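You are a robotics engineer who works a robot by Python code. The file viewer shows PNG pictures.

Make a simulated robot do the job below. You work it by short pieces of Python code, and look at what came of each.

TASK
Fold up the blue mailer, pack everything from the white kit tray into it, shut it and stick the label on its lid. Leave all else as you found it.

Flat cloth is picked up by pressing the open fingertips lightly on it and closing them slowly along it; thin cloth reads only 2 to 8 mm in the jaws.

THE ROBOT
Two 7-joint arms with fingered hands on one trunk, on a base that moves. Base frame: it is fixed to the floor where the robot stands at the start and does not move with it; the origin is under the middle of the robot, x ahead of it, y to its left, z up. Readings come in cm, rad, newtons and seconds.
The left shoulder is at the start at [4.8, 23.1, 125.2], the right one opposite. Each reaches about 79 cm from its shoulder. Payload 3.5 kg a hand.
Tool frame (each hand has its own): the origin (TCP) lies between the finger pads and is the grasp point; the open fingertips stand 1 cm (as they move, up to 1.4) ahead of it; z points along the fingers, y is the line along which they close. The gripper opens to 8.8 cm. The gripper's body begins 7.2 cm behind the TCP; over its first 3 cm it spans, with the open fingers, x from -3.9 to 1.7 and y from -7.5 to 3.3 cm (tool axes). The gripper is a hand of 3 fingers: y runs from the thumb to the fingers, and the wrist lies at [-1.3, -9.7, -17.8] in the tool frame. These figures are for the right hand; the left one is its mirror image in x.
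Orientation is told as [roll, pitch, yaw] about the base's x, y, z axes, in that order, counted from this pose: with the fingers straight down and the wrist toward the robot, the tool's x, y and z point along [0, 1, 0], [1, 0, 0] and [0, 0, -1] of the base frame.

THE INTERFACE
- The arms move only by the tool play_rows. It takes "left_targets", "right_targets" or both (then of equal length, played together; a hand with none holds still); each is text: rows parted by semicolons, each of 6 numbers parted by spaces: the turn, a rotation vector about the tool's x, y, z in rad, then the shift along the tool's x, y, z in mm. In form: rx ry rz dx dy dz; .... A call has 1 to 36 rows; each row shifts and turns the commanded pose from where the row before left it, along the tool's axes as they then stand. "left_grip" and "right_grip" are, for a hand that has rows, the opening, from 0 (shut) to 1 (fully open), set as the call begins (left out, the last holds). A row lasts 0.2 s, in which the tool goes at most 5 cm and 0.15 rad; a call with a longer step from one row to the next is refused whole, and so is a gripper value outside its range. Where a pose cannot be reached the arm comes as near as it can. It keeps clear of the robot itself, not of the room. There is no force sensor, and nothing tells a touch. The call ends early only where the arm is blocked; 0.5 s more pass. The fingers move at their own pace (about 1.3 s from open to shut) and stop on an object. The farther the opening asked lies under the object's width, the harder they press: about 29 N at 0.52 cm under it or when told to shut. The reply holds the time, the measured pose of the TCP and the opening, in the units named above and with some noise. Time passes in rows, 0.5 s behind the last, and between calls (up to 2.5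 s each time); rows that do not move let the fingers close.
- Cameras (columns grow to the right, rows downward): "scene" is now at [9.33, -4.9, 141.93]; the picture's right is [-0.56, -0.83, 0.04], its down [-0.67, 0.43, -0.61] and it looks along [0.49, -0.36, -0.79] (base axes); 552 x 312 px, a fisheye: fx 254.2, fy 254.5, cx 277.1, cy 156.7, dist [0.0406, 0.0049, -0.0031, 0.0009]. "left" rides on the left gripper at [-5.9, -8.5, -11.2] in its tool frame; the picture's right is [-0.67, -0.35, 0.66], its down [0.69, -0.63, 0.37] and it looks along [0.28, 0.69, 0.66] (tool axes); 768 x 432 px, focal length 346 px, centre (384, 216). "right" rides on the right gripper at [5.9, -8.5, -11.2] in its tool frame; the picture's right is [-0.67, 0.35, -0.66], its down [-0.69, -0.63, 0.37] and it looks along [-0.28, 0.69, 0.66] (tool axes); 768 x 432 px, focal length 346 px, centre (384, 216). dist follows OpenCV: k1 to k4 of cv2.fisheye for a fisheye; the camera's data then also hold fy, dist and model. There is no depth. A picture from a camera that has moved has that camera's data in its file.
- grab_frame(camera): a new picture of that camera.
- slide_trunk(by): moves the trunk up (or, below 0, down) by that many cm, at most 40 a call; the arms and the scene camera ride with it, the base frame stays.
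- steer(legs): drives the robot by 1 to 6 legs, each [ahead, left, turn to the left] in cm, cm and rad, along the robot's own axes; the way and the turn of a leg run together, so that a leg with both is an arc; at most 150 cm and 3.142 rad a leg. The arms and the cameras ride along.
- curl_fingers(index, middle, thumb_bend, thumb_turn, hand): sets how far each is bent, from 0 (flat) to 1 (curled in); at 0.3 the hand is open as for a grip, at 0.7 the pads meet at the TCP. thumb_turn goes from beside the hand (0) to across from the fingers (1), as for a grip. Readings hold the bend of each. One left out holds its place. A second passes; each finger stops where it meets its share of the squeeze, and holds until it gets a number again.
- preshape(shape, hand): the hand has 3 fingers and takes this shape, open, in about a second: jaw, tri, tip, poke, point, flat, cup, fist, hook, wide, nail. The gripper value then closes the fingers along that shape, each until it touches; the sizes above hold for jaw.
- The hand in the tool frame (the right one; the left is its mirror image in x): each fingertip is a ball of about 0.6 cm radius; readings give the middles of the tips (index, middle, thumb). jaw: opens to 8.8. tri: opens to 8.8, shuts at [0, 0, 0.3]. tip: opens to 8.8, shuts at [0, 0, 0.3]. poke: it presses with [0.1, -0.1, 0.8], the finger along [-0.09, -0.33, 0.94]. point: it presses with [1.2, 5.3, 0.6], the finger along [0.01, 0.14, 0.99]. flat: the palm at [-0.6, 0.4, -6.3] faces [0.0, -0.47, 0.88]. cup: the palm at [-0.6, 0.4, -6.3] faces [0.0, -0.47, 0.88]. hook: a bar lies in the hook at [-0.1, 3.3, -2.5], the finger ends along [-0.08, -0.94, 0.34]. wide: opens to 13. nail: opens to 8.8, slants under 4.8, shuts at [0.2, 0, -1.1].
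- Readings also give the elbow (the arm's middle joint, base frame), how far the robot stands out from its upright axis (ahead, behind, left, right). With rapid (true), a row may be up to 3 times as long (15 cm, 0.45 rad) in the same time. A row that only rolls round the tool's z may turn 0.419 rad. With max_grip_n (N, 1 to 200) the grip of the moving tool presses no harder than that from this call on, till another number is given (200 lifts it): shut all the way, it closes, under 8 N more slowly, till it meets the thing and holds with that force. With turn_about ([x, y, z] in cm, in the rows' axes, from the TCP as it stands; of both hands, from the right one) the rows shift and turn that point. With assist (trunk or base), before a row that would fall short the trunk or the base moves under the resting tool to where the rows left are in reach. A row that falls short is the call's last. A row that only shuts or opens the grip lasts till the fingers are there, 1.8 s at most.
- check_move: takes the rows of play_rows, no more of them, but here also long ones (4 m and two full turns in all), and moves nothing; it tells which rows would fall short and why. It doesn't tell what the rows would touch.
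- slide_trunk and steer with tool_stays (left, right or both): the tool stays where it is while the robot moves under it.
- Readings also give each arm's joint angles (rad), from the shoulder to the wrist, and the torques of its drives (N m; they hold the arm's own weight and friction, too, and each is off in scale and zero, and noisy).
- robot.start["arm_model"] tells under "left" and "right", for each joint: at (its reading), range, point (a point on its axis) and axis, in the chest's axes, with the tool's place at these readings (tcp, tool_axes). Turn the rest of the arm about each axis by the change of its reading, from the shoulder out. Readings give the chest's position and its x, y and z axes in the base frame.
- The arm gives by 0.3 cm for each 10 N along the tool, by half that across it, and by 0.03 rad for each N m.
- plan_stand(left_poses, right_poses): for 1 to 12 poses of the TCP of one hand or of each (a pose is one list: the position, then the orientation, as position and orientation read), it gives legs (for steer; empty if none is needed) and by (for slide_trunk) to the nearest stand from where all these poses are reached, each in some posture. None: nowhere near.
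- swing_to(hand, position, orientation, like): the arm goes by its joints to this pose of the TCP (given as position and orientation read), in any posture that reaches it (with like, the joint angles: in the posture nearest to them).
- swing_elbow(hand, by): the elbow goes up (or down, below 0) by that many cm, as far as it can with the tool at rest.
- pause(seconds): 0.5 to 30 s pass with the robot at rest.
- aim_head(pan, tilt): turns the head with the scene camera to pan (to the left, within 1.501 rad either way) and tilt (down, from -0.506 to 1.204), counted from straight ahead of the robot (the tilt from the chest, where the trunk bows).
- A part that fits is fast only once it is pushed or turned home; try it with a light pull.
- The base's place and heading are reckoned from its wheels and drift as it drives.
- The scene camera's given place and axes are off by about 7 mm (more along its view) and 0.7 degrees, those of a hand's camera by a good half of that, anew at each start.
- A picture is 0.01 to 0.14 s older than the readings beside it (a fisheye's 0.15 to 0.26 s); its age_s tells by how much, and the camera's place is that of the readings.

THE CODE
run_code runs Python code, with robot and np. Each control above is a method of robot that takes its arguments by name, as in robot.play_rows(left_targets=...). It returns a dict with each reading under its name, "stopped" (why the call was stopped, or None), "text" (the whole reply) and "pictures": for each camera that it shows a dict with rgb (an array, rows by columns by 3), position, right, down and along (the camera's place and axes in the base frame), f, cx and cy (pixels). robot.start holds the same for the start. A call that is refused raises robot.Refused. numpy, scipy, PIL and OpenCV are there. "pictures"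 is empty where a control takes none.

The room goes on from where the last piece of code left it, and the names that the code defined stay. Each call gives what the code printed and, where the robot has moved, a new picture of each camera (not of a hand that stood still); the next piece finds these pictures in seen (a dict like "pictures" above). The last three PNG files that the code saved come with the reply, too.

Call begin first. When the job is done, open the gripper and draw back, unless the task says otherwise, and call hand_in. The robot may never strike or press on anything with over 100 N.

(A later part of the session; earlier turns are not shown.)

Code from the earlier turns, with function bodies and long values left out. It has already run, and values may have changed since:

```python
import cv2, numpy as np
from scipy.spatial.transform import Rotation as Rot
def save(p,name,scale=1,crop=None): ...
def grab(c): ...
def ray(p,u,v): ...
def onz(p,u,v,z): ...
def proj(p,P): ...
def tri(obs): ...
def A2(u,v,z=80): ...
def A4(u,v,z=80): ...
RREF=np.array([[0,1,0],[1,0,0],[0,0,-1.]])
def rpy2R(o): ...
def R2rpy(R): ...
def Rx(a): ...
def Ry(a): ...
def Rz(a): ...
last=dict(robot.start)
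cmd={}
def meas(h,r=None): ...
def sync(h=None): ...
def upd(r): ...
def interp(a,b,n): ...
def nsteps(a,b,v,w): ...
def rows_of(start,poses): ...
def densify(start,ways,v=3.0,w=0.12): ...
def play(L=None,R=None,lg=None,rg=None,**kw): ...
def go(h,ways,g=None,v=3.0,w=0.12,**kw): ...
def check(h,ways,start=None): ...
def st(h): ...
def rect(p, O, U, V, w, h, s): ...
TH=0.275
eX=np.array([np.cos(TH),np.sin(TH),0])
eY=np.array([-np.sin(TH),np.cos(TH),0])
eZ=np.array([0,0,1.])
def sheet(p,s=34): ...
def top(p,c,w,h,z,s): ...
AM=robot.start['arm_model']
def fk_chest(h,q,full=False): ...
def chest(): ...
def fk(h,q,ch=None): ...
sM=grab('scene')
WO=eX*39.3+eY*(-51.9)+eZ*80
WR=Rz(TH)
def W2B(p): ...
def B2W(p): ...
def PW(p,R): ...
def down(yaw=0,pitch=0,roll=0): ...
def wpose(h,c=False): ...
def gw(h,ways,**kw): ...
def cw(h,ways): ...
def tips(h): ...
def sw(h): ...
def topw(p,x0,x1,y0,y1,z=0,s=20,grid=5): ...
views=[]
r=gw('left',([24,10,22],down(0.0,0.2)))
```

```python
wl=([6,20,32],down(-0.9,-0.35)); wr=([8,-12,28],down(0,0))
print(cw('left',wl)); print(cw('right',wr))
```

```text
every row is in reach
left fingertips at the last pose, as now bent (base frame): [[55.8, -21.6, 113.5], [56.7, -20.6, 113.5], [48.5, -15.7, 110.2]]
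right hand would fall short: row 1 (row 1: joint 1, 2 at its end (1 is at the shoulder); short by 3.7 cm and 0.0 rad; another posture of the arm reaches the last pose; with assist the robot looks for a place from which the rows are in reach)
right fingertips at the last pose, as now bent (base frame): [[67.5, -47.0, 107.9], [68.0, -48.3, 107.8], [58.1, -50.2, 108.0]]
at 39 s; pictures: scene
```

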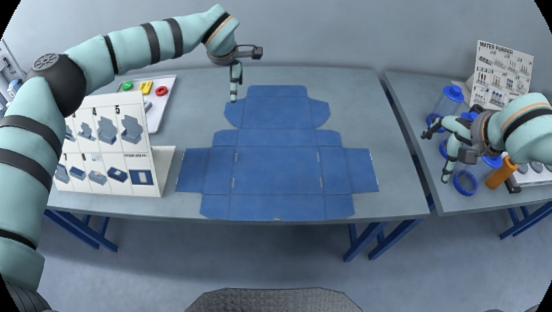

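```python
from scipy.optimize import least_squares
LIM=np.array(AM['left']['range'])
def _rod(a,t):
    K=np.array([[0,-a[2],a[1]],[a[2],0,-a[0]],[-a[1],a[0],0]]); return np.eye(3)+np.sin(t)*K+(1-np.cos(t))*K@K
_M={h:dict(ax=np.array([np.array(a)/np.linalg.norm(a) for a in AM[h]['axis']]),pt=np.array(AM[h]['point']),at=np.array(AM[h]['at']),tcp=np.array(AM[h]['tcp']),Q=Rot.from_matrix(np.array(AM[h]['tool_axes']).T).as_matrix()) for h in AM}
def fk_chest(h,q,full=False):
    m=_M[h]; R=np.eye(3); t=np.zeros(3); pts=np.zeros((7,3));axs=np.zeros((7,3))
    for i in range(7):
        a=m['ax'][i]; p=m['pt'][i]
        pts[i]=R@p+t; axs[i]=R@a
        Ri=_rod(a,q[i]-m['at'][i]); t=t+R@(p-Ri@p); R=R@Ri
    P=R@m['tcp']+t; Q=R@m['Q']
    return (P,Q,pts,axs) if full else (P,Q)
def logR(R):
    c=np.clip((np.trace(R)-1)/2,-1,1);t=np.arccos(c); v=np.array([R[2,1]-R[1,2],R[0,2]-R[2,0],R[1,0]-R[0,1]])
    if t>3.1: return Rot.from_matrix(R).as_rotvec()
    return v*0.5 if t<1e-6 else v*t/(2*np.sin(t))
def ik(h,pose,q0,ch=None,it=60,center=0.0):
    q=np.array(q0,float); lo,hi=LIM[:,0]+0.02,LIM[:,1]-0.02
    for k in range(it):
        P,Q,pts,axs=fk(h,q,ch)
        e=np.r_[(pose[0]-P)/30,logR(pose[1]@Q.T)]
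        J=np.vstack([np.cross(axs,P-pts).T/30,axs.T])
        if np.linalg.norm(e)<1e-3 and (center==0 or k>it*0.6): break
        act=np.ones(7,bool)
        for _ in range(3):
            Ja=J*act; Jp=Ja.T@np.linalg.inv(Ja@Ja.T+1e-3*np.eye(6)); dq=Jp@e
            if center and k<it*0.6:
                g=(1/(q-LIM[:,0]+0.1)**2-1/(LIM[:,1]-q+0.1)**2)*act
                n_=(np.eye(7)-Jp@Ja)@g*center; dq=dq+n_*min(1,0.1/(np.abs(n_).max()+1e-9))
            bad=((q>=hi)&(dq>0))|((q<=lo)&(dq<0))
            if not (bad&act).any(): break
            act&=~bad
        dq*=min(1,0.4/(np.abs(dq).max()+1e-9)); q=np.clip(q+dq,lo,hi)
    P,Q,pts,_=fk(h,q,ch)
    return q,np.linalg.norm(pose[0]-P),np.linalg.norm(logR(pose[1]@Q.T)),pts
def margin(q): return np.minimum(q-LIM[:,0],LIM[:,1]-q).min()
rng=np.random.default_rng(0)
def sols(h,pose,n=30,ch=None):
    out=[]
    for i in range(n):
        q,ep,er,pts=ik(h,pose,rng.uniform(LIM[:,0],LIM[:,1]),ch,it=90,center=0.1)
        if ep<0.2 and er<0.01 and all(np.abs(q-o[0]).max()>0.5 for o in out): out.append((q,margin(q),B2W(pts[3])))
    return sorted(out,key=lambda o:-o[1])
for pose in [([8,-12,28],down(0,0)),([15,-8,2],down(0,0)),([15,-8,2],down(0.8,-0.3)),([15,-20,5],down(1.57,-0.5)),([0,-5,2],down(0,-1.2))]:
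    print(pose[0],R2rpy(pose[1]))
    for o in sols('right',PW(*pose)): print('  ',o[0].round(2),round(o[1],2),o[2].round(0))
print(np.array(AM['right']['range']))
```

```text
[8, -12, 28] [0. 0. 0.]
   [ 1.4   1.05 -1.13  2.19  1.57 -1.82  2.02] 0.33 [ -9. -41.  45.]
   [ 1.95  1.1  -1.79  2.19 -2.41  1.32 -1.84] 0.32 [-10. -39.  57.]
   [ 0.75 -0.36  0.12  2.15  0.78 -2.84  1.1 ] 0.02 [-16. -10.  21.]
   [ 0.75 -0.38  0.14  2.15  1.38  2.8   1.71] 0.02 [-16. -10.  21.]
[15, -8, 2] [0. 0. 0.]
   [ 0.75  0.47 -0.93  1.52  0.67 -1.44  1.49] 0.87 [-13. -32.  22.]
   [ 1.6   0.48 -2.18  1.52 -2.72  0.88 -1.28] 0.15 [ -2. -26.  42.]
   [ 0.41 -0.27  0.    1.49  2.4   1.39  2.89] 0.11 [-23. -14.  15.]
[15, -8, 2] [ 0.  -0.3  0.8]
   [ 0.68  0.68 -0.96  1.49  1.01 -0.49  0.15] 1.03 [-15. -38.  24.]
   [ 0.92  0.79 -1.35  1.49  0.63 -0.28  0.72] 1.02 [-11. -39.  29.]
   [ 1.34  0.74 -2.    1.49  2.29  0.35 -0.8 ] 0.56 [ -5. -35.  38.]
   [ 0.45  0.41 -0.49  1.47 -2.49  0.84  2.51] 0.37 [-20. -33.  17.]
   [ 0.92  0.79 -1.34  1.49 -2.64  0.28 -2.58] 0.22 [-11. -39.  29.]
[15, -20, 5] [ 0.   -0.5   1.57]
   [ 0.94  0.68 -1.07  0.62 -1.05  1.59  0.72] 0.59 [ -9. -36.  29.]
   [ 0.8   0.37  0.15  0.61  2.06 -2.05 -1.12] 0.57 [-11. -31.  24.]
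   [ 1.21  0.69 -2.02  0.62 -2.35 -1.55 -1.78] 0.51 [ -7. -35.  33.]
   [ 1.17  0.13  1.89  0.62  1.77  2.43 -0.05] 0.44 [ -6. -24.  29.]
   [ 0.97  0.14  1.16  0.62  1.27 -2.45 -1.08] 0.41 [ -8. -25.  25.]
[0, -5, 2] [ 0.  -1.2  0. ]
   [ 0.04  0.25 -1.04  1.43  0.79  1.41 -1.44] 0.65 [-34. -28.  12.]
   [ 0.11  0.29 -1.13  1.44 -1.4  -1.52  2.52] 0.48 [-32. -29.  13.]
[[-1.152  2.967]
 [-0.401  2.566]
 [-2.566  2.566]
 [ 0.035  2.513]
 [-2.862  2.862]
 [-2.862  2.862]
 [-3.002  3.002]]
at 39 s; pictures: none, as the robot has not moved
```

```python
def swing(h,pose,like=None):
    p,R=PW(*pose); a=dict(hand=h,position=[float(x) for x in p],orientation=[float(x) for x in R2rpy(R)])
    if like is not None: a['like']=[float(x) for x in like]
    r=upd(robot.swing_to(**a)); 
    if r['stopped']: print('STOPPED',r['stopped']); sync(h)
    else: cmd[h]=(p,R)
    return r
def swing_preview(h,q1,n=10):
    q0=np.array(last[h+'_joint angles'])
    for t in np.linspace(0,1,n):
        P,Q,pts,_=fk(h,q0+(np.array(q1)-q0)*t); print(round(t,2),B2W(P).round(0),B2W(pts[3]).round(0),B2W(pts[6]).round(0))
r=gw('left',wl); sw('left')
swing_preview('right',[1.4,1.05,-1.13,2.19,1.57,-1.82,2.02])
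r=swing('right',wr,[1.4,1.05,-1.13,2.19,1.57,-1.82,2.02]); sw('right')
```

```text
left W [ 6.21 20.1  32.08] rpy [ 0.005 -0.352 -0.9  ] err [0.21 0.1  0.08] ang 0.005 w 8.8 bend [0.3, 0.3, 0.3, 0.97] q [ 2.43  1.49 -2.58  2.2  -2.76 -0.13 -1.66]
0.0 [ -2. -29.  28.] [-30. -51.  53.] [ -8. -30.  42.]
0.11 [ -1. -32.  29.] [-32. -52.  51.] [ -8. -33.  42.]
0.22 [ -0. -34.  29.] [-33. -52.  49.] [ -7. -35.  42.]
0.33 [  1. -35.  28.] [-33. -53.  45.] [ -6. -36.  41.]
0.44 [  3. -33.  27.] [-30. -53.  42.] [ -5. -35.  40.]
0.56 [  4. -30.  26.] [-27. -52.  40.] [ -3. -32.  39.]
0.67 [  6. -25.  26.] [-22. -51.  38.] [ -1. -28.  39.]
0.78 [  7. -20.  26.] [-17. -48.  39.] [  1. -23.  39.]
0.89 [  7. -15.  27.] [-12. -45.  41.] [  2. -18.  40.]
1.0 [  8. -12.  28.] [ -9. -41.  45.] [  1. -13.  41.]
right W [  8.04 -11.86  28.02] rpy [ 0.001 -0.002  0.001] err [0.04 0.14 0.02] ang 0.002 w 8.74 bend [0.3, 0.3, 0.3, 0.97] q [ 1.41  1.06 -1.15  2.19  1.57 -1.82  2.02]
at 47 s; pictures: scene, right, left
```

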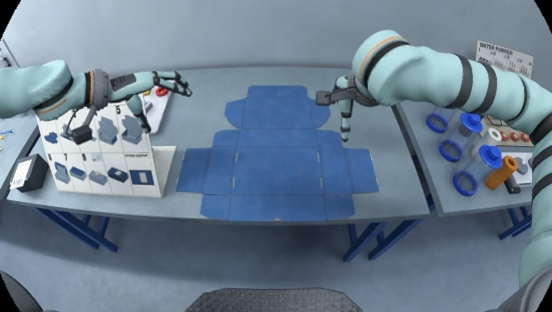

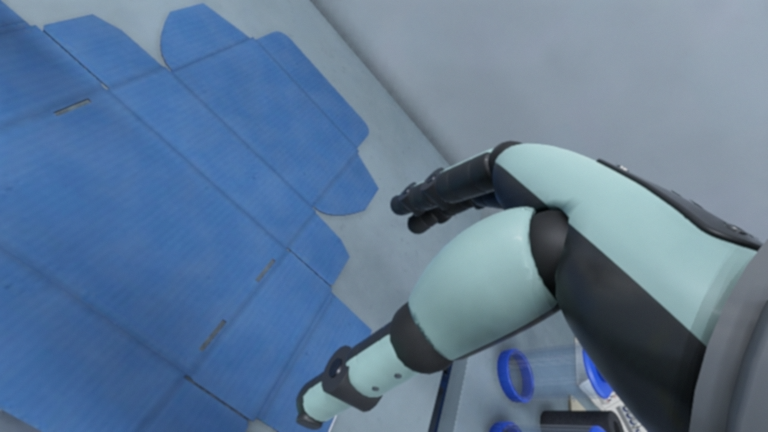

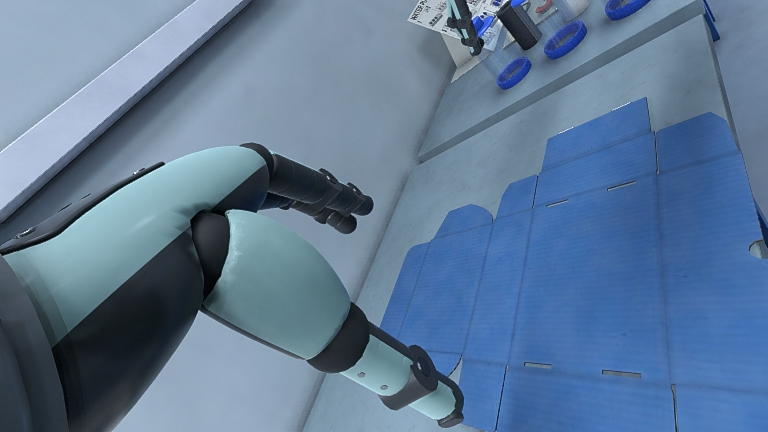

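```python
r=gw('right',([20,-12,14],down(0.3,0))); sw('right')
r=gw('left',([10,6,14],down(-1.15,-0.5))); sw('left')
shp={}
def shape(h,s):
    r=upd(robot.preshape(shape=s,hand=h)); return r
def grip(h,g,**kw):
    return go(h,[cmd[h]],g=g,**kw)
p=grab('left'); save(p,'a.png',2)
```

```text
right W [ 19.91 -12.16  13.9 ] rpy [-0.003 -0.002  0.297] err [-0.09 -0.16 -0.1 ] ang 0.005 w 8.81 bend [0.3, 0.3, 0.3, 0.97] q [ 1.13  0.82 -1.14  1.59  1.16 -1.17  1.14]
left W [ 9.87  6.19 14.21] rpy [ 0.005 -0.495 -1.147] err [-0.13  0.19  0.21] ang 0.009 w 8.8 bend [0.3, 0.3, 0.3, 0.97] q [ 1.2   1.01 -1.55  1.83 -2.77 -0.02 -2.2 ]
at 51 s; pictures: scene, right, left, a.png
```

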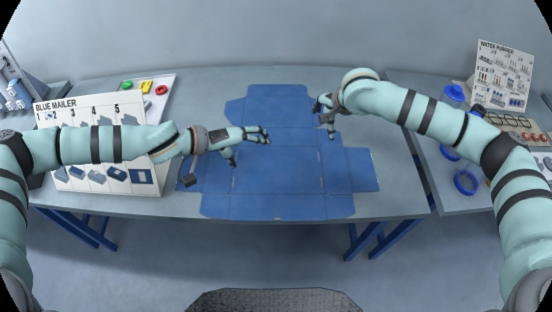

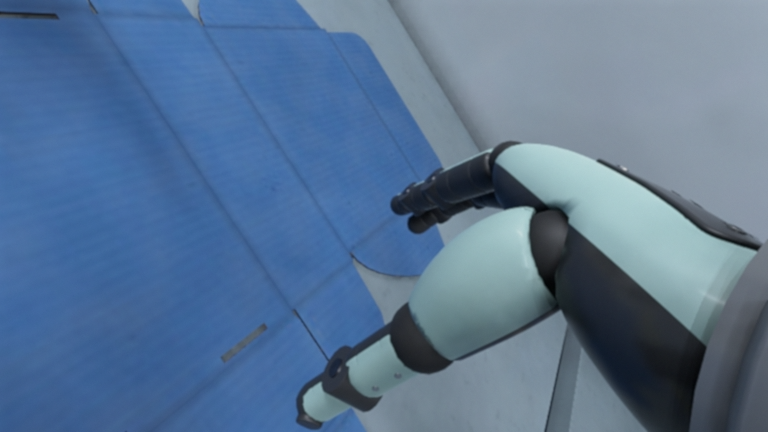

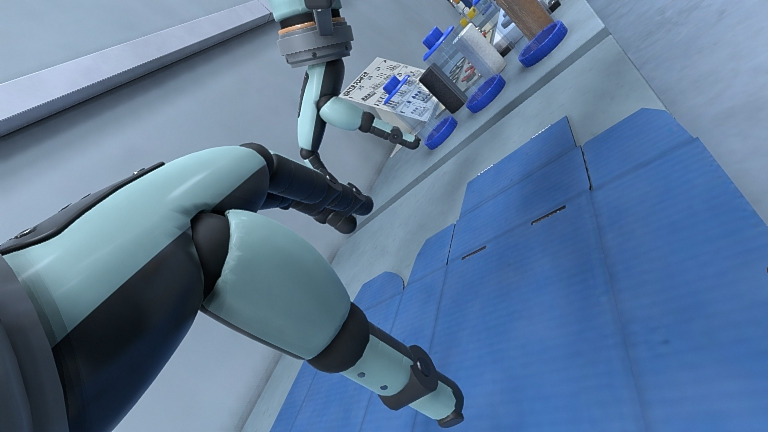

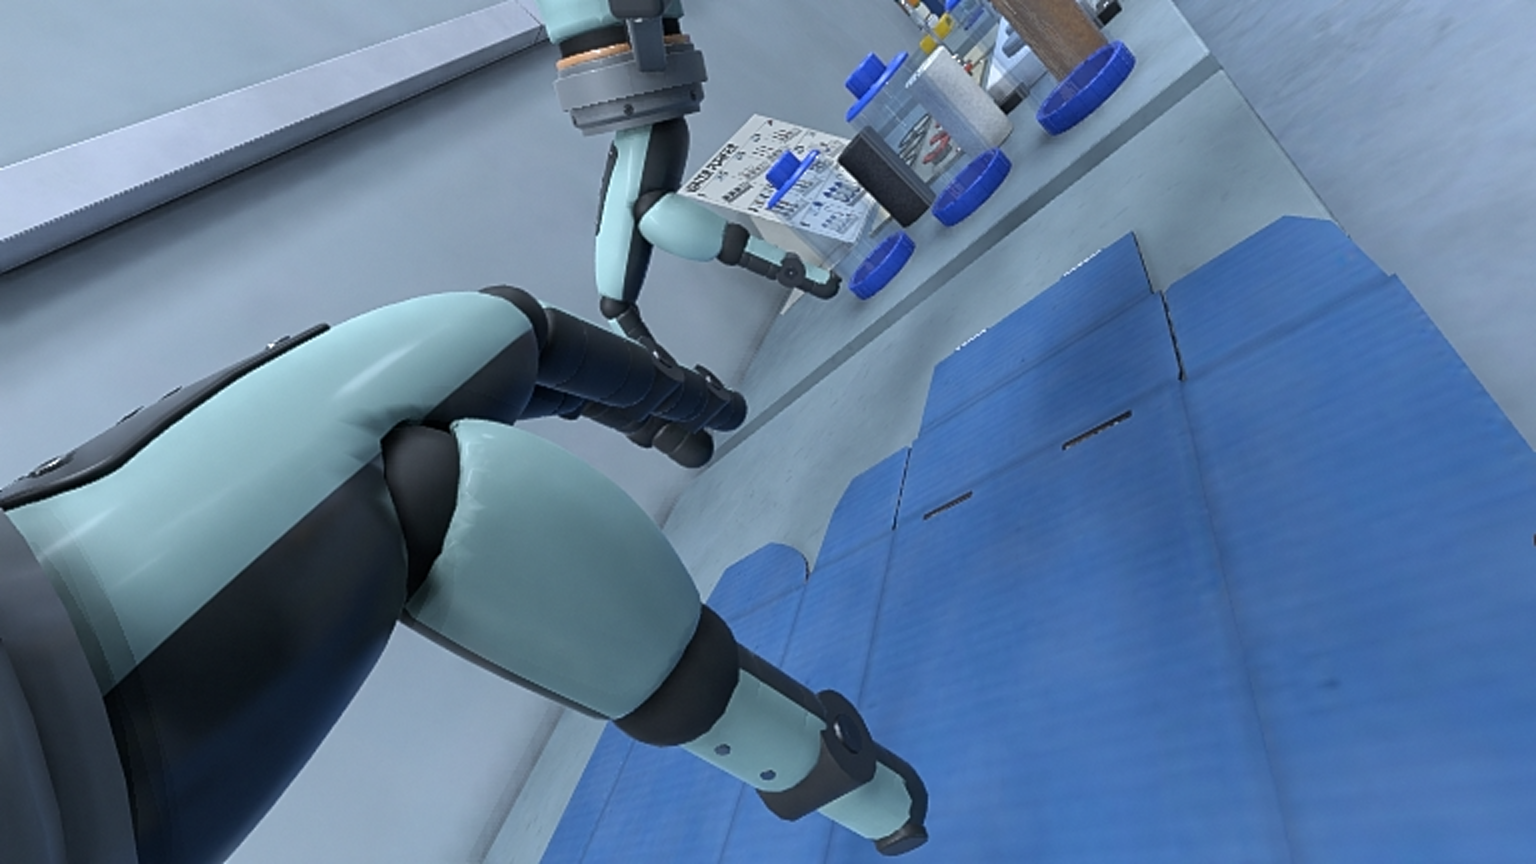

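```python
r=gw('left',([12,3,15],down(-0.9,-0.5))); sw('left')
r=gw('right',([20,-12,10],down(0.55,0))); sw('right')
def prof(h='right',cam='left',s=16):
    p=grab(cam); P,R=meas(h)
    im=rect(p,P+R@np.array([0,12,-22]),-R[:,1],R[:,2],28,26,s).copy()
    for y in range(-15,13,5):
        cv2.line(im,(int((12-y)*s),0),(int((12-y)*s),im.shape[0]),(255,255,0),1)
    for z in range(-20,4,5):
        cv2.line(im,(0,int((z+22)*s)),(im.shape[1],int((z+22)*s)),(255,255,0),1)
    for t in last[h+'_fingertips']: cv2.circle(im,(int((12-t[1])*s),int((t[2]+22)*s)),int(0.6*s),(255,0,0),1)
    return im
ims=[]
def rec(n):
    im=prof(); cv2.putText(im,n,(5,20),0,0.7,(255,0,0),2); ims.append(im); print(n,last['right_bend'],last['right_fingertips'],last['right_gripper_width'])
rec('jaw open'); grip('right',0.0); rec('jaw shut')
for s_ in ['nail']:
    shape('right',s_); rec(s_)
grip('right',0.4); rec('nail .4'); grip('right',0.0); rec('nail shut')
for s_ in ['poke','point','flat','hook','wide','fist']:
    shape('right',s_); rec(s_)
shape('right','jaw'); grip('right',0.4); rec('jaw .4')
save(np.vstack([np.hstack(ims[0:3]),np.hstack(ims[3:6])]),'a.png')
save(np.vstack([np.hstack(ims[6:9]),np.hstack(ims[9:12])]),'b.png')
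```

```text
left W [11.97  2.96 15.28] rpy [ 0.002 -0.498 -0.898] err [-0.03 -0.04  0.28] ang 0.004 w 8.8 bend [0.3, 0.3, 0.3, 0.97] q [ 0.95  0.86 -1.17  1.89 -2.83  0.48 -2.49]
right W [ 19.91 -12.17   9.97] rpy [0.004 0.    0.545] err [-0.09 -0.17 -0.03] ang 0.006 w 8.81 bend [0.3, 0.3, 0.3, 0.97] q [ 1.09  0.81 -1.15  1.48  1.26 -0.94  0.7 ]
jaw open [0.3, 0.3, 0.3, 0.97] [[0.54, 4.95, 0.29], [-0.88, 5.0, 0.28], [0.02, -5.06, 0.11]] 8.81
jaw shut [0.7, 0.71, 0.7, 1.0] [[0.53, 0.31, 0.37], [-0.91, 0.25, 0.41], [0.08, -0.54, 0.27]] 0.02
nail [0.34, 0.91, 0.33, 0.98] [[0.09, 4.49, 0.39], [-0.68, -0.55, -3.68], [-0.1, -4.34, 0.24]] 7.75
nail .4 [0.64, 0.93, 0.43, 1.0] [[0.11, 2.31, -1.08], [-0.69, -0.3, -3.93], [0.08, -2.36, -1.13]] 3.4
nail shut [0.76, 0.93, 0.55, 1.0] [[0.34, 0.32, -0.97], [-0.69, -0.3, -3.93], [0.19, -0.62, -1.08]] 0.01
poke [0.68, 0.9, 1.0, 0.94] [[0.07, 0.46, 0.4], [-0.77, -0.22, -3.47], [0.87, -0.01, -3.22]] 0.01
point [0.27, 0.96, 0.99, 0.61] [[1.15, 5.51, -0.02], [-0.74, -0.54, -4.33], [1.57, 2.85, -2.29]] 0.01
flat [0.02, 0.03, 0.34, 0.1] [[0.97, 7.84, -1.9], [-0.91, 8.48, -1.28], [3.58, 4.76, -3.96]] 8.05
hook [0.58, 0.51, 0.34, 0.13] [[0.74, 2.85, -1.41], [-0.99, 3.31, -0.75], [4.15, 4.23, -3.6]] 4.01
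wide [0.14, 0.17, 0.04, 0.8] [[0.54, 7.02, -1.21], [-0.87, 6.82, -1.11], [0.69, -6.54, -0.77]] 10.86
fist [0.97, 0.98, 0.88, 0.63] [[0.52, -0.51, -4.5], [-0.83, -0.64, -4.59], [1.74, 1.81, -1.7]] 0.0
jaw .4 [0.55, 0.54, 0.54, 1.0] [[0.5, 2.37, 0.34], [-1.03, 2.38, 0.28], [-0.06, -2.35, 0.21]] 3.47
at 72 s; pictures: scene, right, left, a.png, b.png
```

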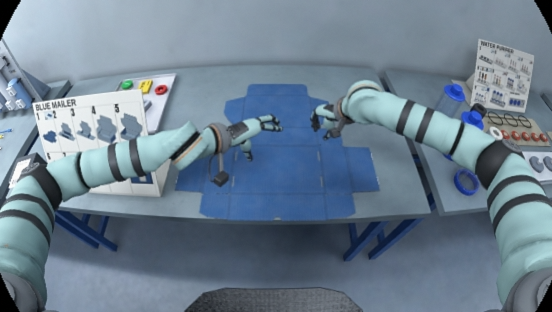

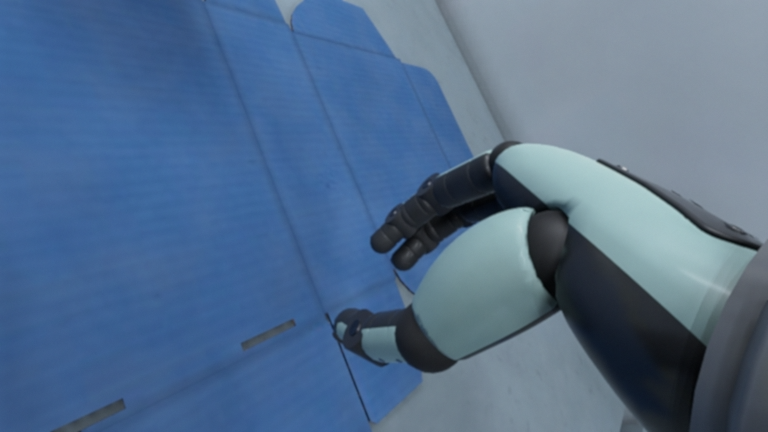

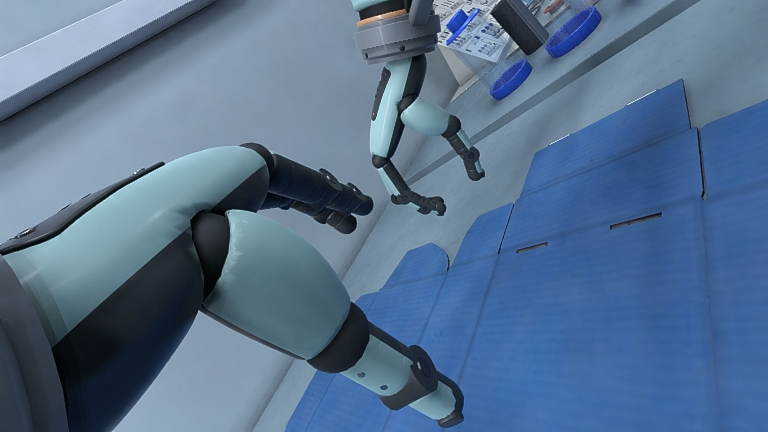

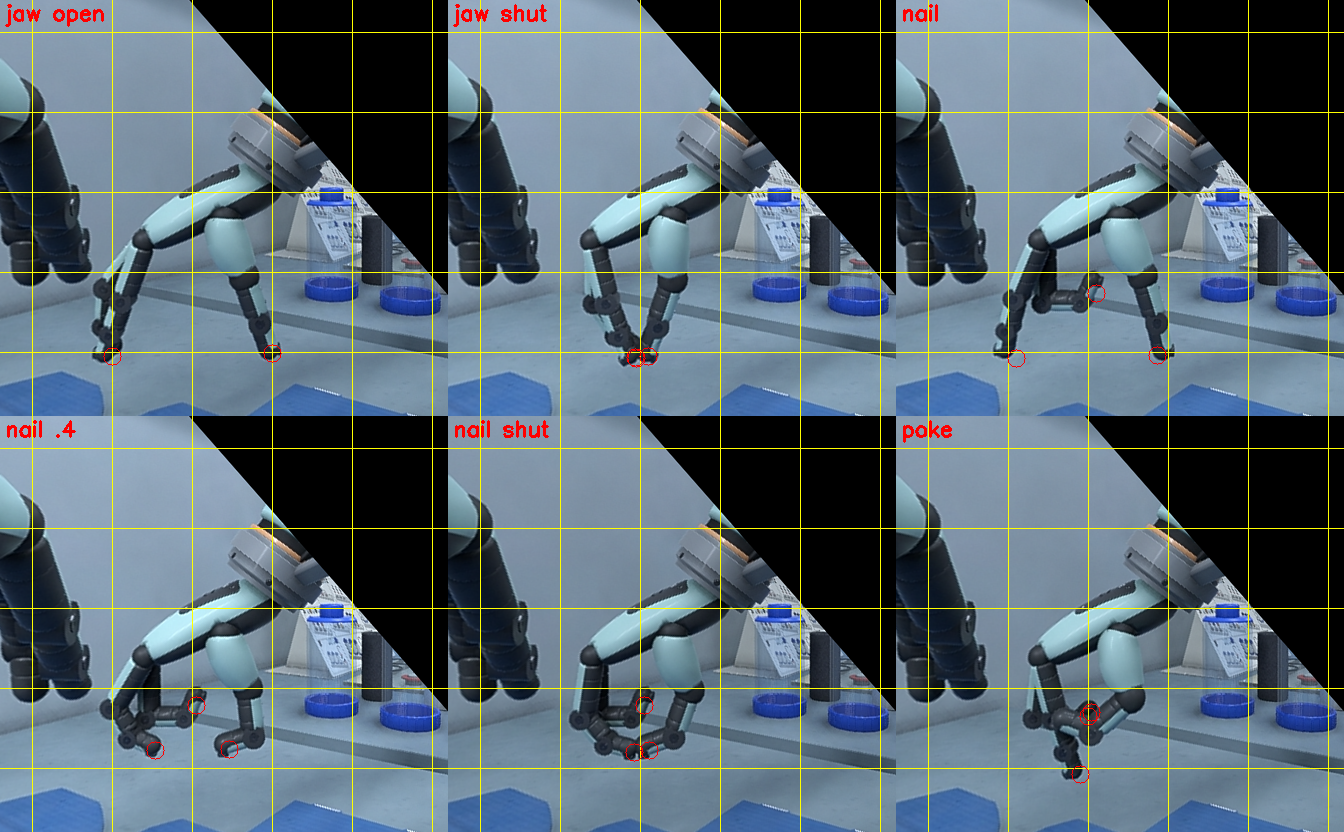

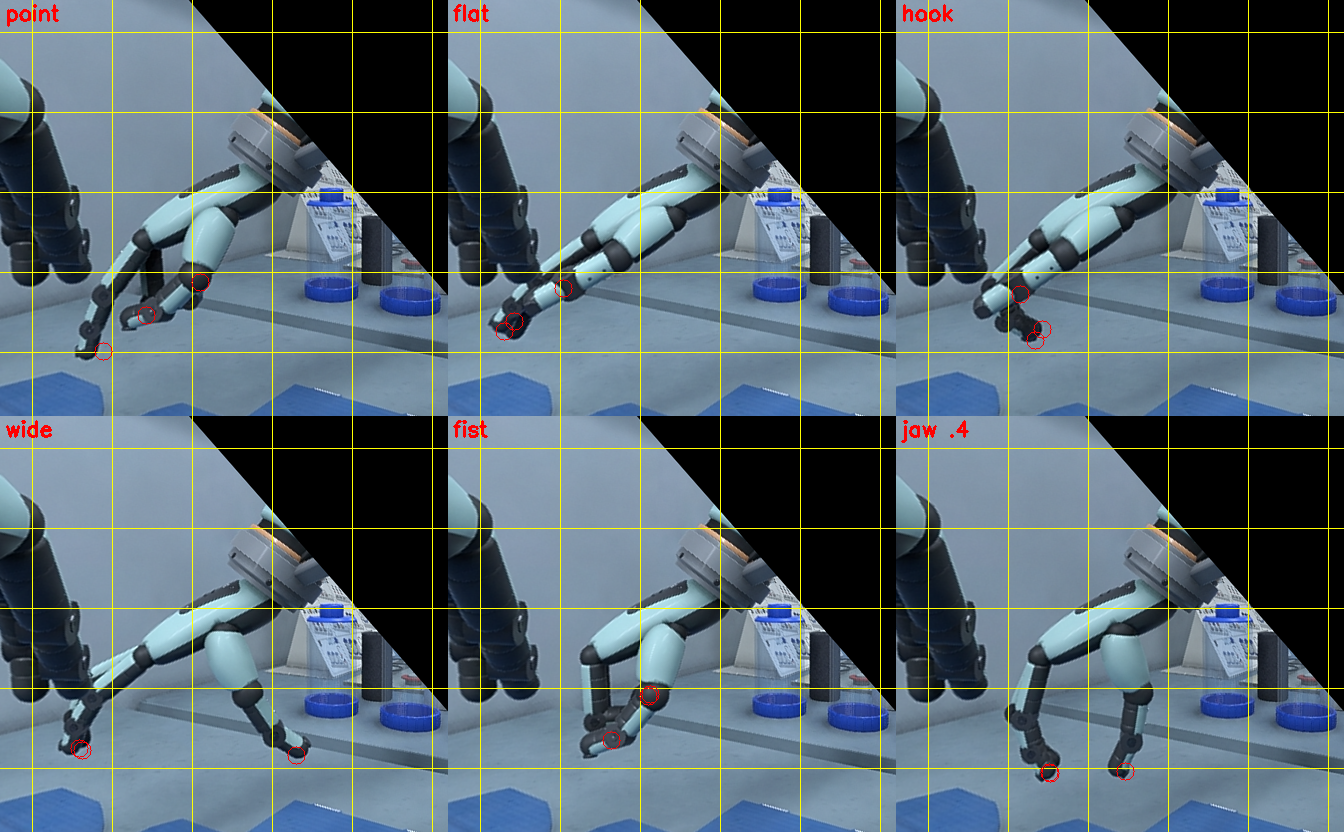

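```python
CAM={'left':np.array([-5.9,-8.5,-11.2]),'right':np.array([5.9,-8.5,-11.2])}
SH0=np.array([5.6,33.3,1.0]);SH1=np.array([20.7,33.3,27.6])
def d_sheet(P):
    P=np.atleast_2d(P); v=SH1-SH0;L=np.linalg.norm(v);v=v/L
    t=np.clip((P-SH0)@v,0,L); y=np.clip(P[:,1],33.3,77.5)
    Q=SH0+t[:,None]*v; Q[:,1]=y
    return np.linalg.norm(P-Q,axis=1)
def arm_spheres(h,q,ch=None):
    P,Q,pts,axs=fk(h,q,ch); pts=B2W(pts); P=B2W(P); Q=WR.T@Q
    S=[]
    for t in np.linspace(0,1,6): S.append(np.r_[pts[1]+(pts[3]-pts[1])*t,6.0])
    wr=P+Q@np.array([1.3 if h=='left' else -1.3,-9.7,-17.8])
    for t in np.linspace(0,1,8): S.append(np.r_[pts[3]+(wr-pts[3])*t,5.5 if t in(0,1) else 4.8])
    S.append(np.r_[P+Q@np.array([0,-6,-13]),3.8]); S.append(np.r_[P+Q@CAM[h],2.5])
    S.append(np.r_[P+Q@np.array([0,-2,-8.5]),2.5]); S.append(np.r_[P+Q@np.array([0,1.5,-7]),2.2])
    return np.array(S)
def clear(h,q,ch=None):
    S=arm_spheres(h,q,ch); P=S[:,:3]; r=S[:,3]
    dt=np.hypot(np.maximum(0,-0.4-P[:,0]),np.maximum(0,P[:,2]))-r
    dj=np.sqrt(np.maximum(0,P[:,1]+50)**2+np.maximum(0,P[:,2]-18)**2+np.maximum(0,-P[:,0])**2)-r
    return dict(sheet=round((d_sheet(P)-r).min(),1),table=round(dt.min(),1),jars=round(dj.min(),1),wall=round((72-P[:,0]-r).min(),1))
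def arms_gap(ql,qr):
    A=arm_spheres('left',ql);B=arm_spheres('right',qr)
    return (np.linalg.norm(A[:,None,:3]-B[None,:,:3],axis=2)-A[:,3][:,None]-B[:,3][None]).min()
def preview(h,ways,q0=None,verbose=True):
    if isinstance(ways,tuple): ways=[ways]
    P=densify(cmd[h],[PW(*a) for a in ways],4,0.2); q=np.array(q0 if q0 is not None else last[h+'_joint angles']); w={}; em=0; mm=9; gap=99
    o='left' if h=='right' else 'right'
    for p in P:
        q,ep,er,_=ik(h,p,q,it=15); em=max(em,ep); mm=min(mm,margin(q))
        for k,v in clear(h,q).items(): w[k]=min(w.get(k,99),float(v))
        gap=min(gap,arms_gap(*( (q,last['right_joint angles']) if h=='left' else (last['left_joint angles'],q))))
    if verbose: print(h,'preview',w,'gap',round(gap,1),'ikerr',round(em,2),'margin',round(mm,2),'q',q.round(2))
    return q
r=gw('right',([2,-16,14],down(0.2,0))); sw('right')
grip('left',0.5)
pin=lambda z,x=18.5:([x,1,z],down(-1.1,0))
preview('left',[pin(10),pin(1)])
gw('left',[pin(10),pin(2.5)]); sw('left')
for z in [1.8,1.5,1.3,1.1,0.9,0.7]:
    gw('left',pin(z)); p,_=wpose('left'); print(z,p.round(2),tips('left')[:,2].round(2),last['left_fingertips'],last['left_joint torques'])
```

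```text
right W [  2.01 -16.12  13.96] rpy [-0.002 -0.007  0.201] err [ 0.01 -0.12 -0.04] ang 0.007 w 3.47 bend [0.54, 0.54, 0.54, 1.0] q [ 0.86  1.14 -1.09  2.36  1.01 -1.53  1.72]
left preview {'sheet': 13.2, 'table': 9.7, 'jars': 49.2, 'wall': 47.1} gap 16.8 ikerr 8.22 margin 0.02 q [ 1.51  0.48 -1.99  1.1  -1.74  0.21 -2.98]
left W [18.77  1.09  2.37] rpy [-0.003  0.005 -1.098] err [ 0.27  0.09 -0.13] ang 0.006 w 4.3 bend [0.5, 0.51, 0.5, 1.0] q [ 1.67  0.19 -2.52  0.94 -2.35 -0.39 -1.55]
1.8 [18.72  0.87  1.75] [1.42 1.42 1.61] [[-0.48, 2.79, 0.32], [0.91, 2.68, 0.32], [-0.04, -2.83, 0.15]] [14.03, 3.76, 2.23, -2.14, 0.11, 0.08, 0.03]
1.5 [18.63  0.83  1.52] [1.19 1.19 1.38] [[-0.48, 2.79, 0.32], [0.91, 2.68, 0.32], [-0.04, -2.83, 0.15]] [14.03, 3.12, 1.24, -2.94, 0.11, 0.01, -0.01]
1.3 [18.68  0.92  1.23] [0.9  0.9  1.09] [[-0.48, 2.79, 0.32], [0.91, 2.68, 0.32], [-0.04, -2.83, 0.15]] [13.47, 3.07, 1.33, -2.33, 0.04, -0.07, 0.04]
1.1 [18.68  0.89  1.2 ] [0.92 0.87 1.06] [[-0.45, 2.7, 0.27], [0.91, 2.68, 0.32], [-0.04, -2.83, 0.15]] [11.91, 2.9, 1.04, -1.49, -0.09, -0.08, -0.02]
0.9 [18.72  0.88  1.18] [0.91 0.86 1.03] [[-0.45, 2.7, 0.27], [0.91, 2.68, 0.32], [-0.04, -2.83, 0.15]] [10.16, 1.93, -0.51, -1.82, -0.22, 0.0, 0.03]
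0.7 [18.73  0.93  1.24] [0.81 1.01 0.91] [[-0.49, 2.74, 0.43], [0.86, 2.83, 0.23], [-0.01, -2.76, 0.33]] [7.69, 2.57, -1.7, -1.38, -0.41, 0.49, -0.08]
at 81 s; pictures: scene, right, left
```

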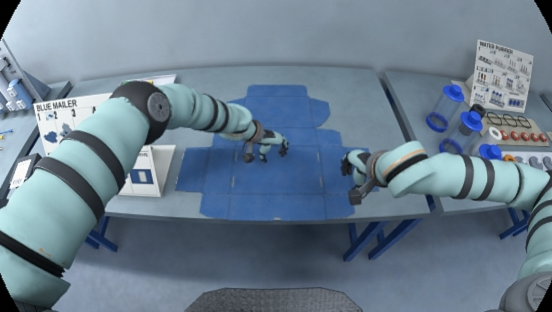

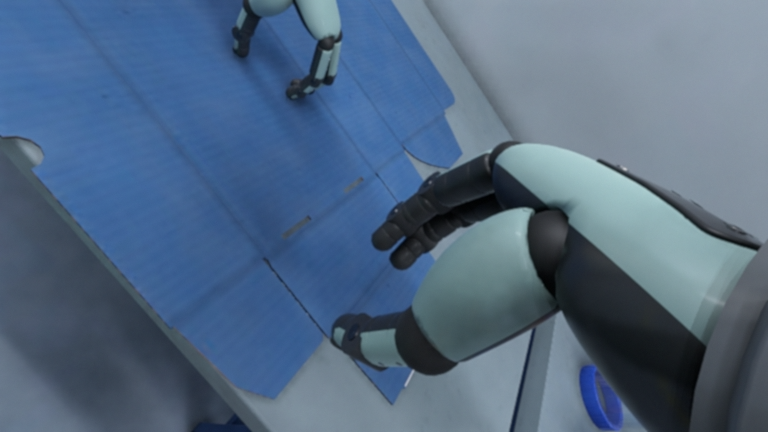

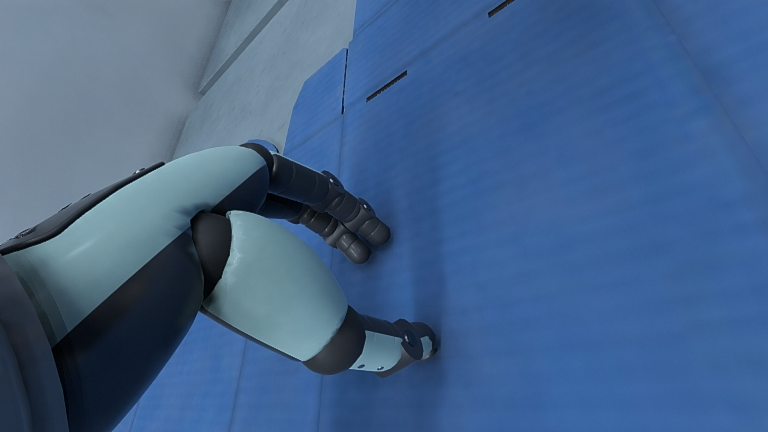

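```python
gw('left',[pin(0.85),pin(0.85,16.0)],v=0.6); sw('left')
pl=grab('left');pr=grab('right');ps=grab('scene')
save(topw(pr,-6,30,-33,25,z=0.25,s=20),'a.png')
save(topw(ps,-6,60,-35,35,z=0.25,s=14),'b.png')
```

```text
left W [16.06  0.84  1.23] rpy [ 0.001 -0.003 -1.093] err [ 0.06 -0.16  0.38] ang 0.008 w 3.51 bend [0.54, 0.53, 0.56, 1.0] q [ 1.65  0.26 -2.4   1.09 -2.37 -0.24 -1.73]
at 83 s; pictures: scene, left, a.png, b.png
```

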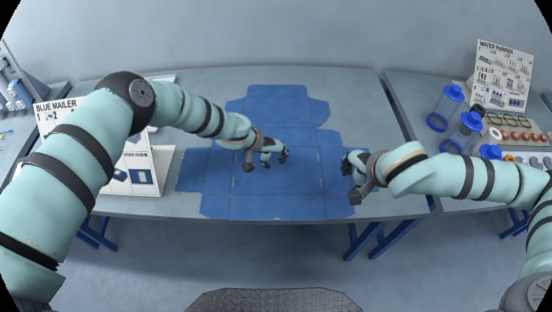

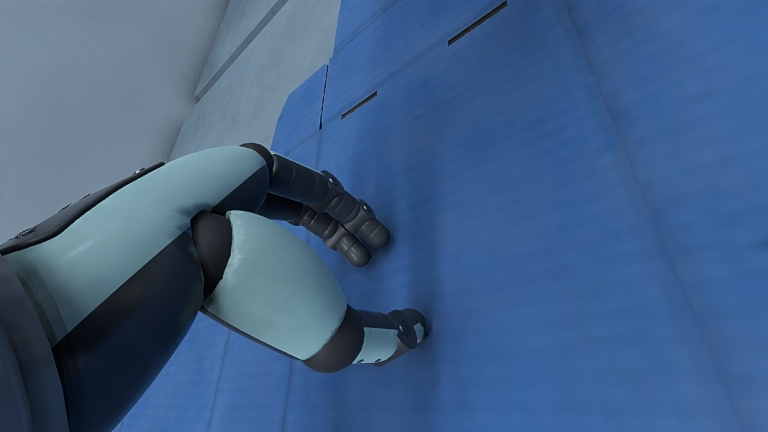

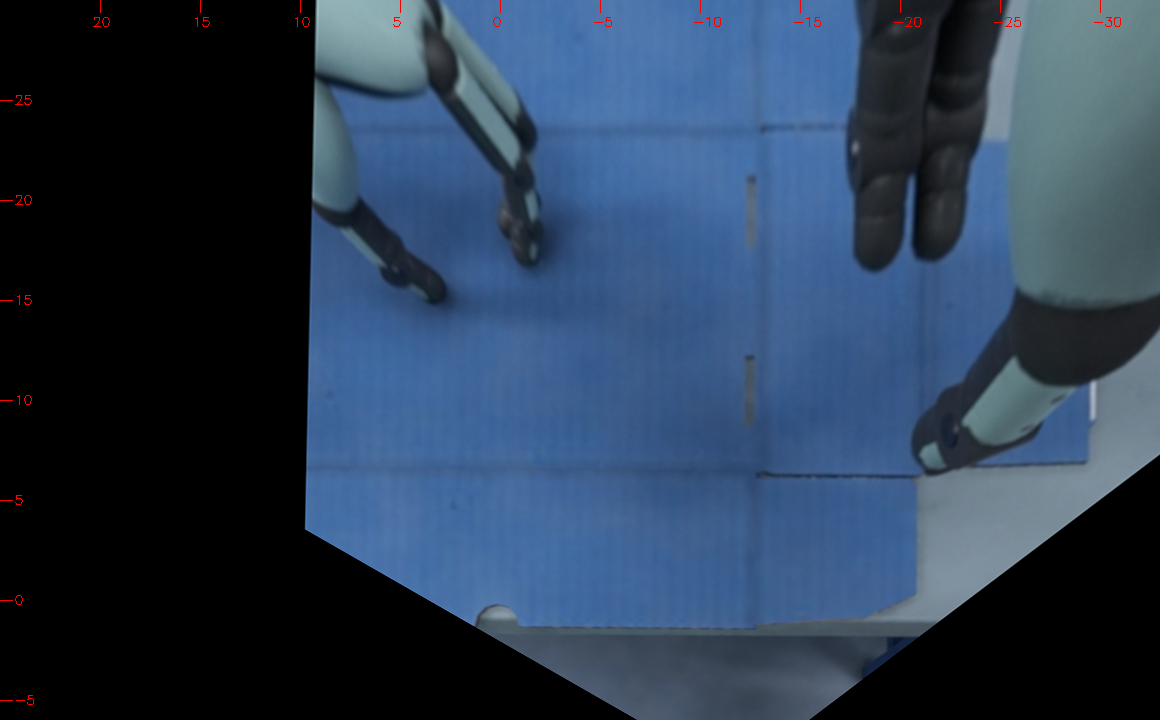

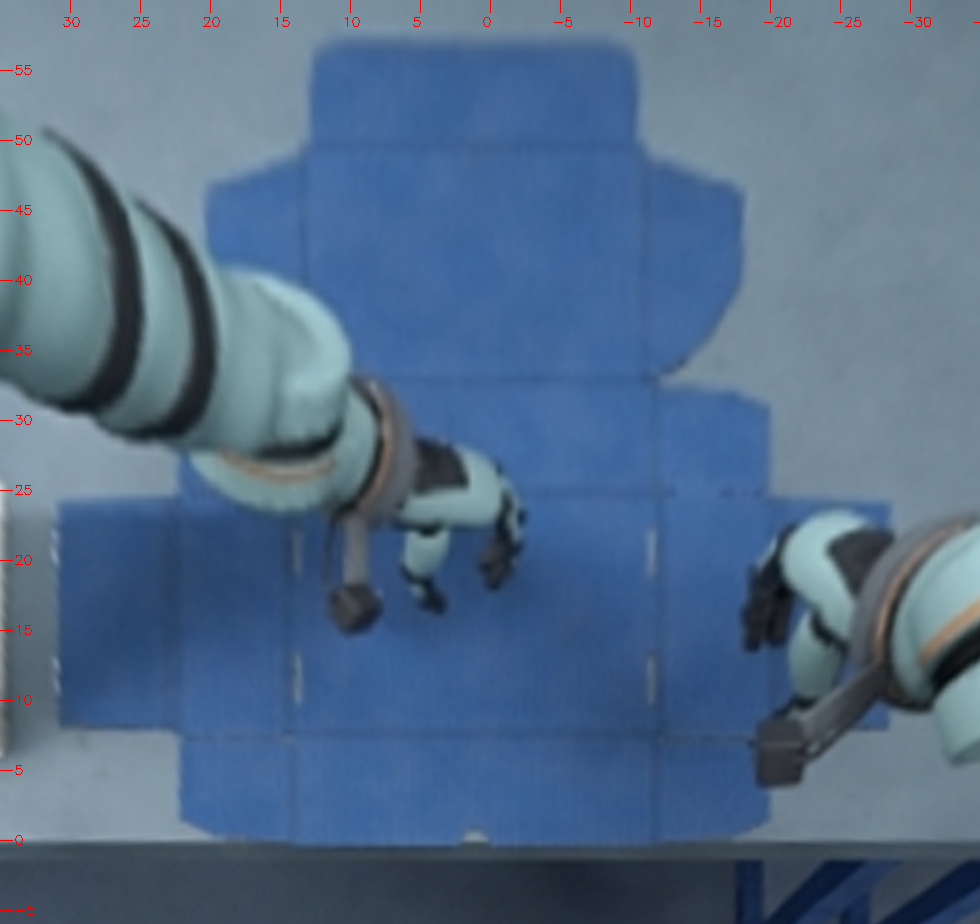

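```python
gw('left',pin(12,14),g=1.0)
cal={'left':[],'right':[],'scene':[]}
def take(h):
    robot.pause(seconds=0.5)
    cal[h].append(grab(h))
gw('right',([0,-26,24],down(0.0,0)),g=1.0)
for p_,R_ in [([12,6,16],down(-1.2,0.1)),([10,0,14],down(-0.6,0.15)),([12,-4,22],down(-0.5,0.45)),([10,4,14],down(0.0,0.2)),([16,8,20],down(0.5,0.3)),([22,2,12],down(0.3,0.1)),([14,12,30],down(-0.3,0.3))]:
    r=gw('left',(p_,R_)); 
    if r['stopped']: break
    take('left')
sw('left')
gw('left',([2,22,34],down(0,0))); sw('left')
```

```text
left W [14.01 11.85 30.23] rpy [-0.     0.3   -0.303] err [ 0.01 -0.15  0.23] ang 0.003 w 8.73 bend [0.31, 0.3, 0.33, 0.98] q [ 2.14  0.88 -2.02  1.64 -1.49  1.03 -2.69]
left W [ 2.04 21.96 33.91] rpy [-0.002 -0.006  0.005] err [ 0.04 -0.04 -0.09] ang 0.008 w 8.73 bend [0.31, 0.3, 0.33, 0.98] q [ 2.46  1.44 -2.21  2.42 -2.18  1.15 -1.95]
at 103 s; pictures: scene, right, left
```

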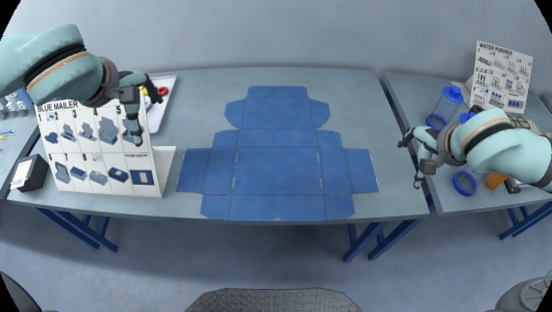

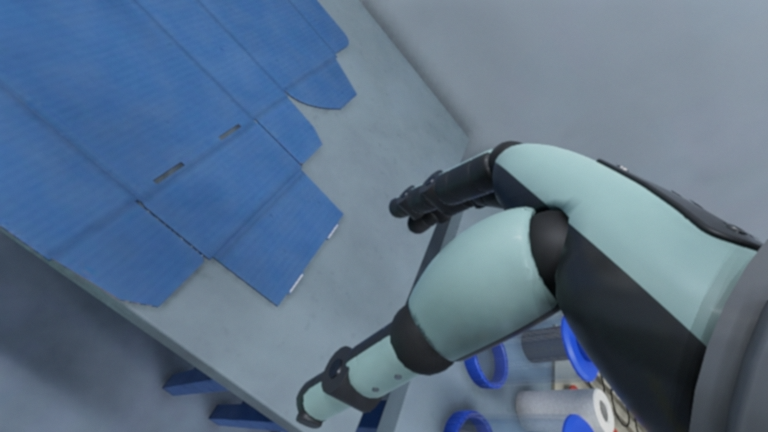

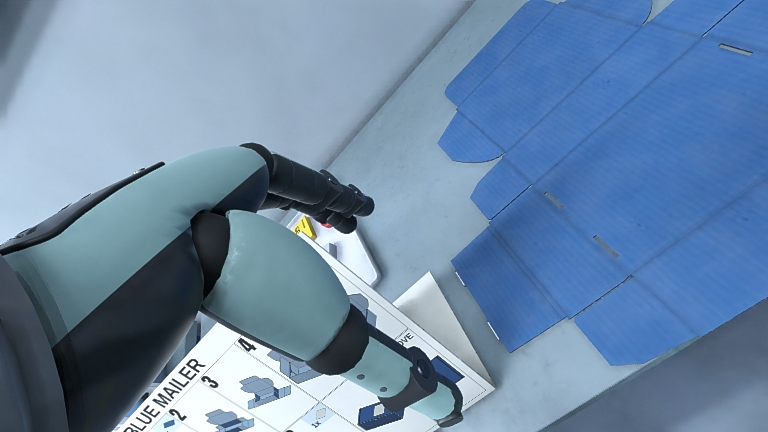

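```python
for p_,R_ in [([12,-6,16],down(1.2,0.1)),([10,0,14],down(0.6,0.15)),([12,4,22],down(0.5,0.45)),([10,-4,14],down(0.0,0.2)),([16,-8,20],down(-0.5,0.3)),([22,-2,12],down(-0.3,0.1)),([14,-12,30],down(0.3,0.3))]:
    r=gw('right',(p_,R_)); 
    if r['stopped']: break
    take('right')
sw('right')
gw('right',([2,-26,28],down(0,0))); sw('right')
for pan,tilt in [(0.5,0.7),(-0.5,0.7),(0,1.15),(0,0.55),(0,0.85)]:
    upd(robot.aim_head(pan=pan,tilt=tilt)); take('scene')
print({k:len(v) for k,v in cal.items()})
save(np.vstack([np.hstack([topw(p,-3,61,-33,35,z=0.28,s=5,grid=0) for p in (cal[h]+cal[h])[:7]]) for h in cal]),'a.png')
```

```text
right W [ 14.17 -11.99  30.  ] rpy [0.001 0.305 0.305] err [0.17 0.01 0.  ] ang 0.007 w 8.65 bend [0.31, 0.3, 0.33, 0.97] q [ 1.42  0.89 -1.    1.65  1.93 -1.84  1.31]
right W [  1.83 -25.78  28.03] rpy [-0.002  0.004  0.007] err [-0.17  0.22  0.03] ang 0.008 w 8.65 bend [0.31, 0.3, 0.33, 0.97] q [ 0.99  1.63 -0.81  2.45  1.53 -1.46  1.64]
{'left': 7, 'right': 7, 'scene': 5}
at 132 s; pictures: scene, right
```

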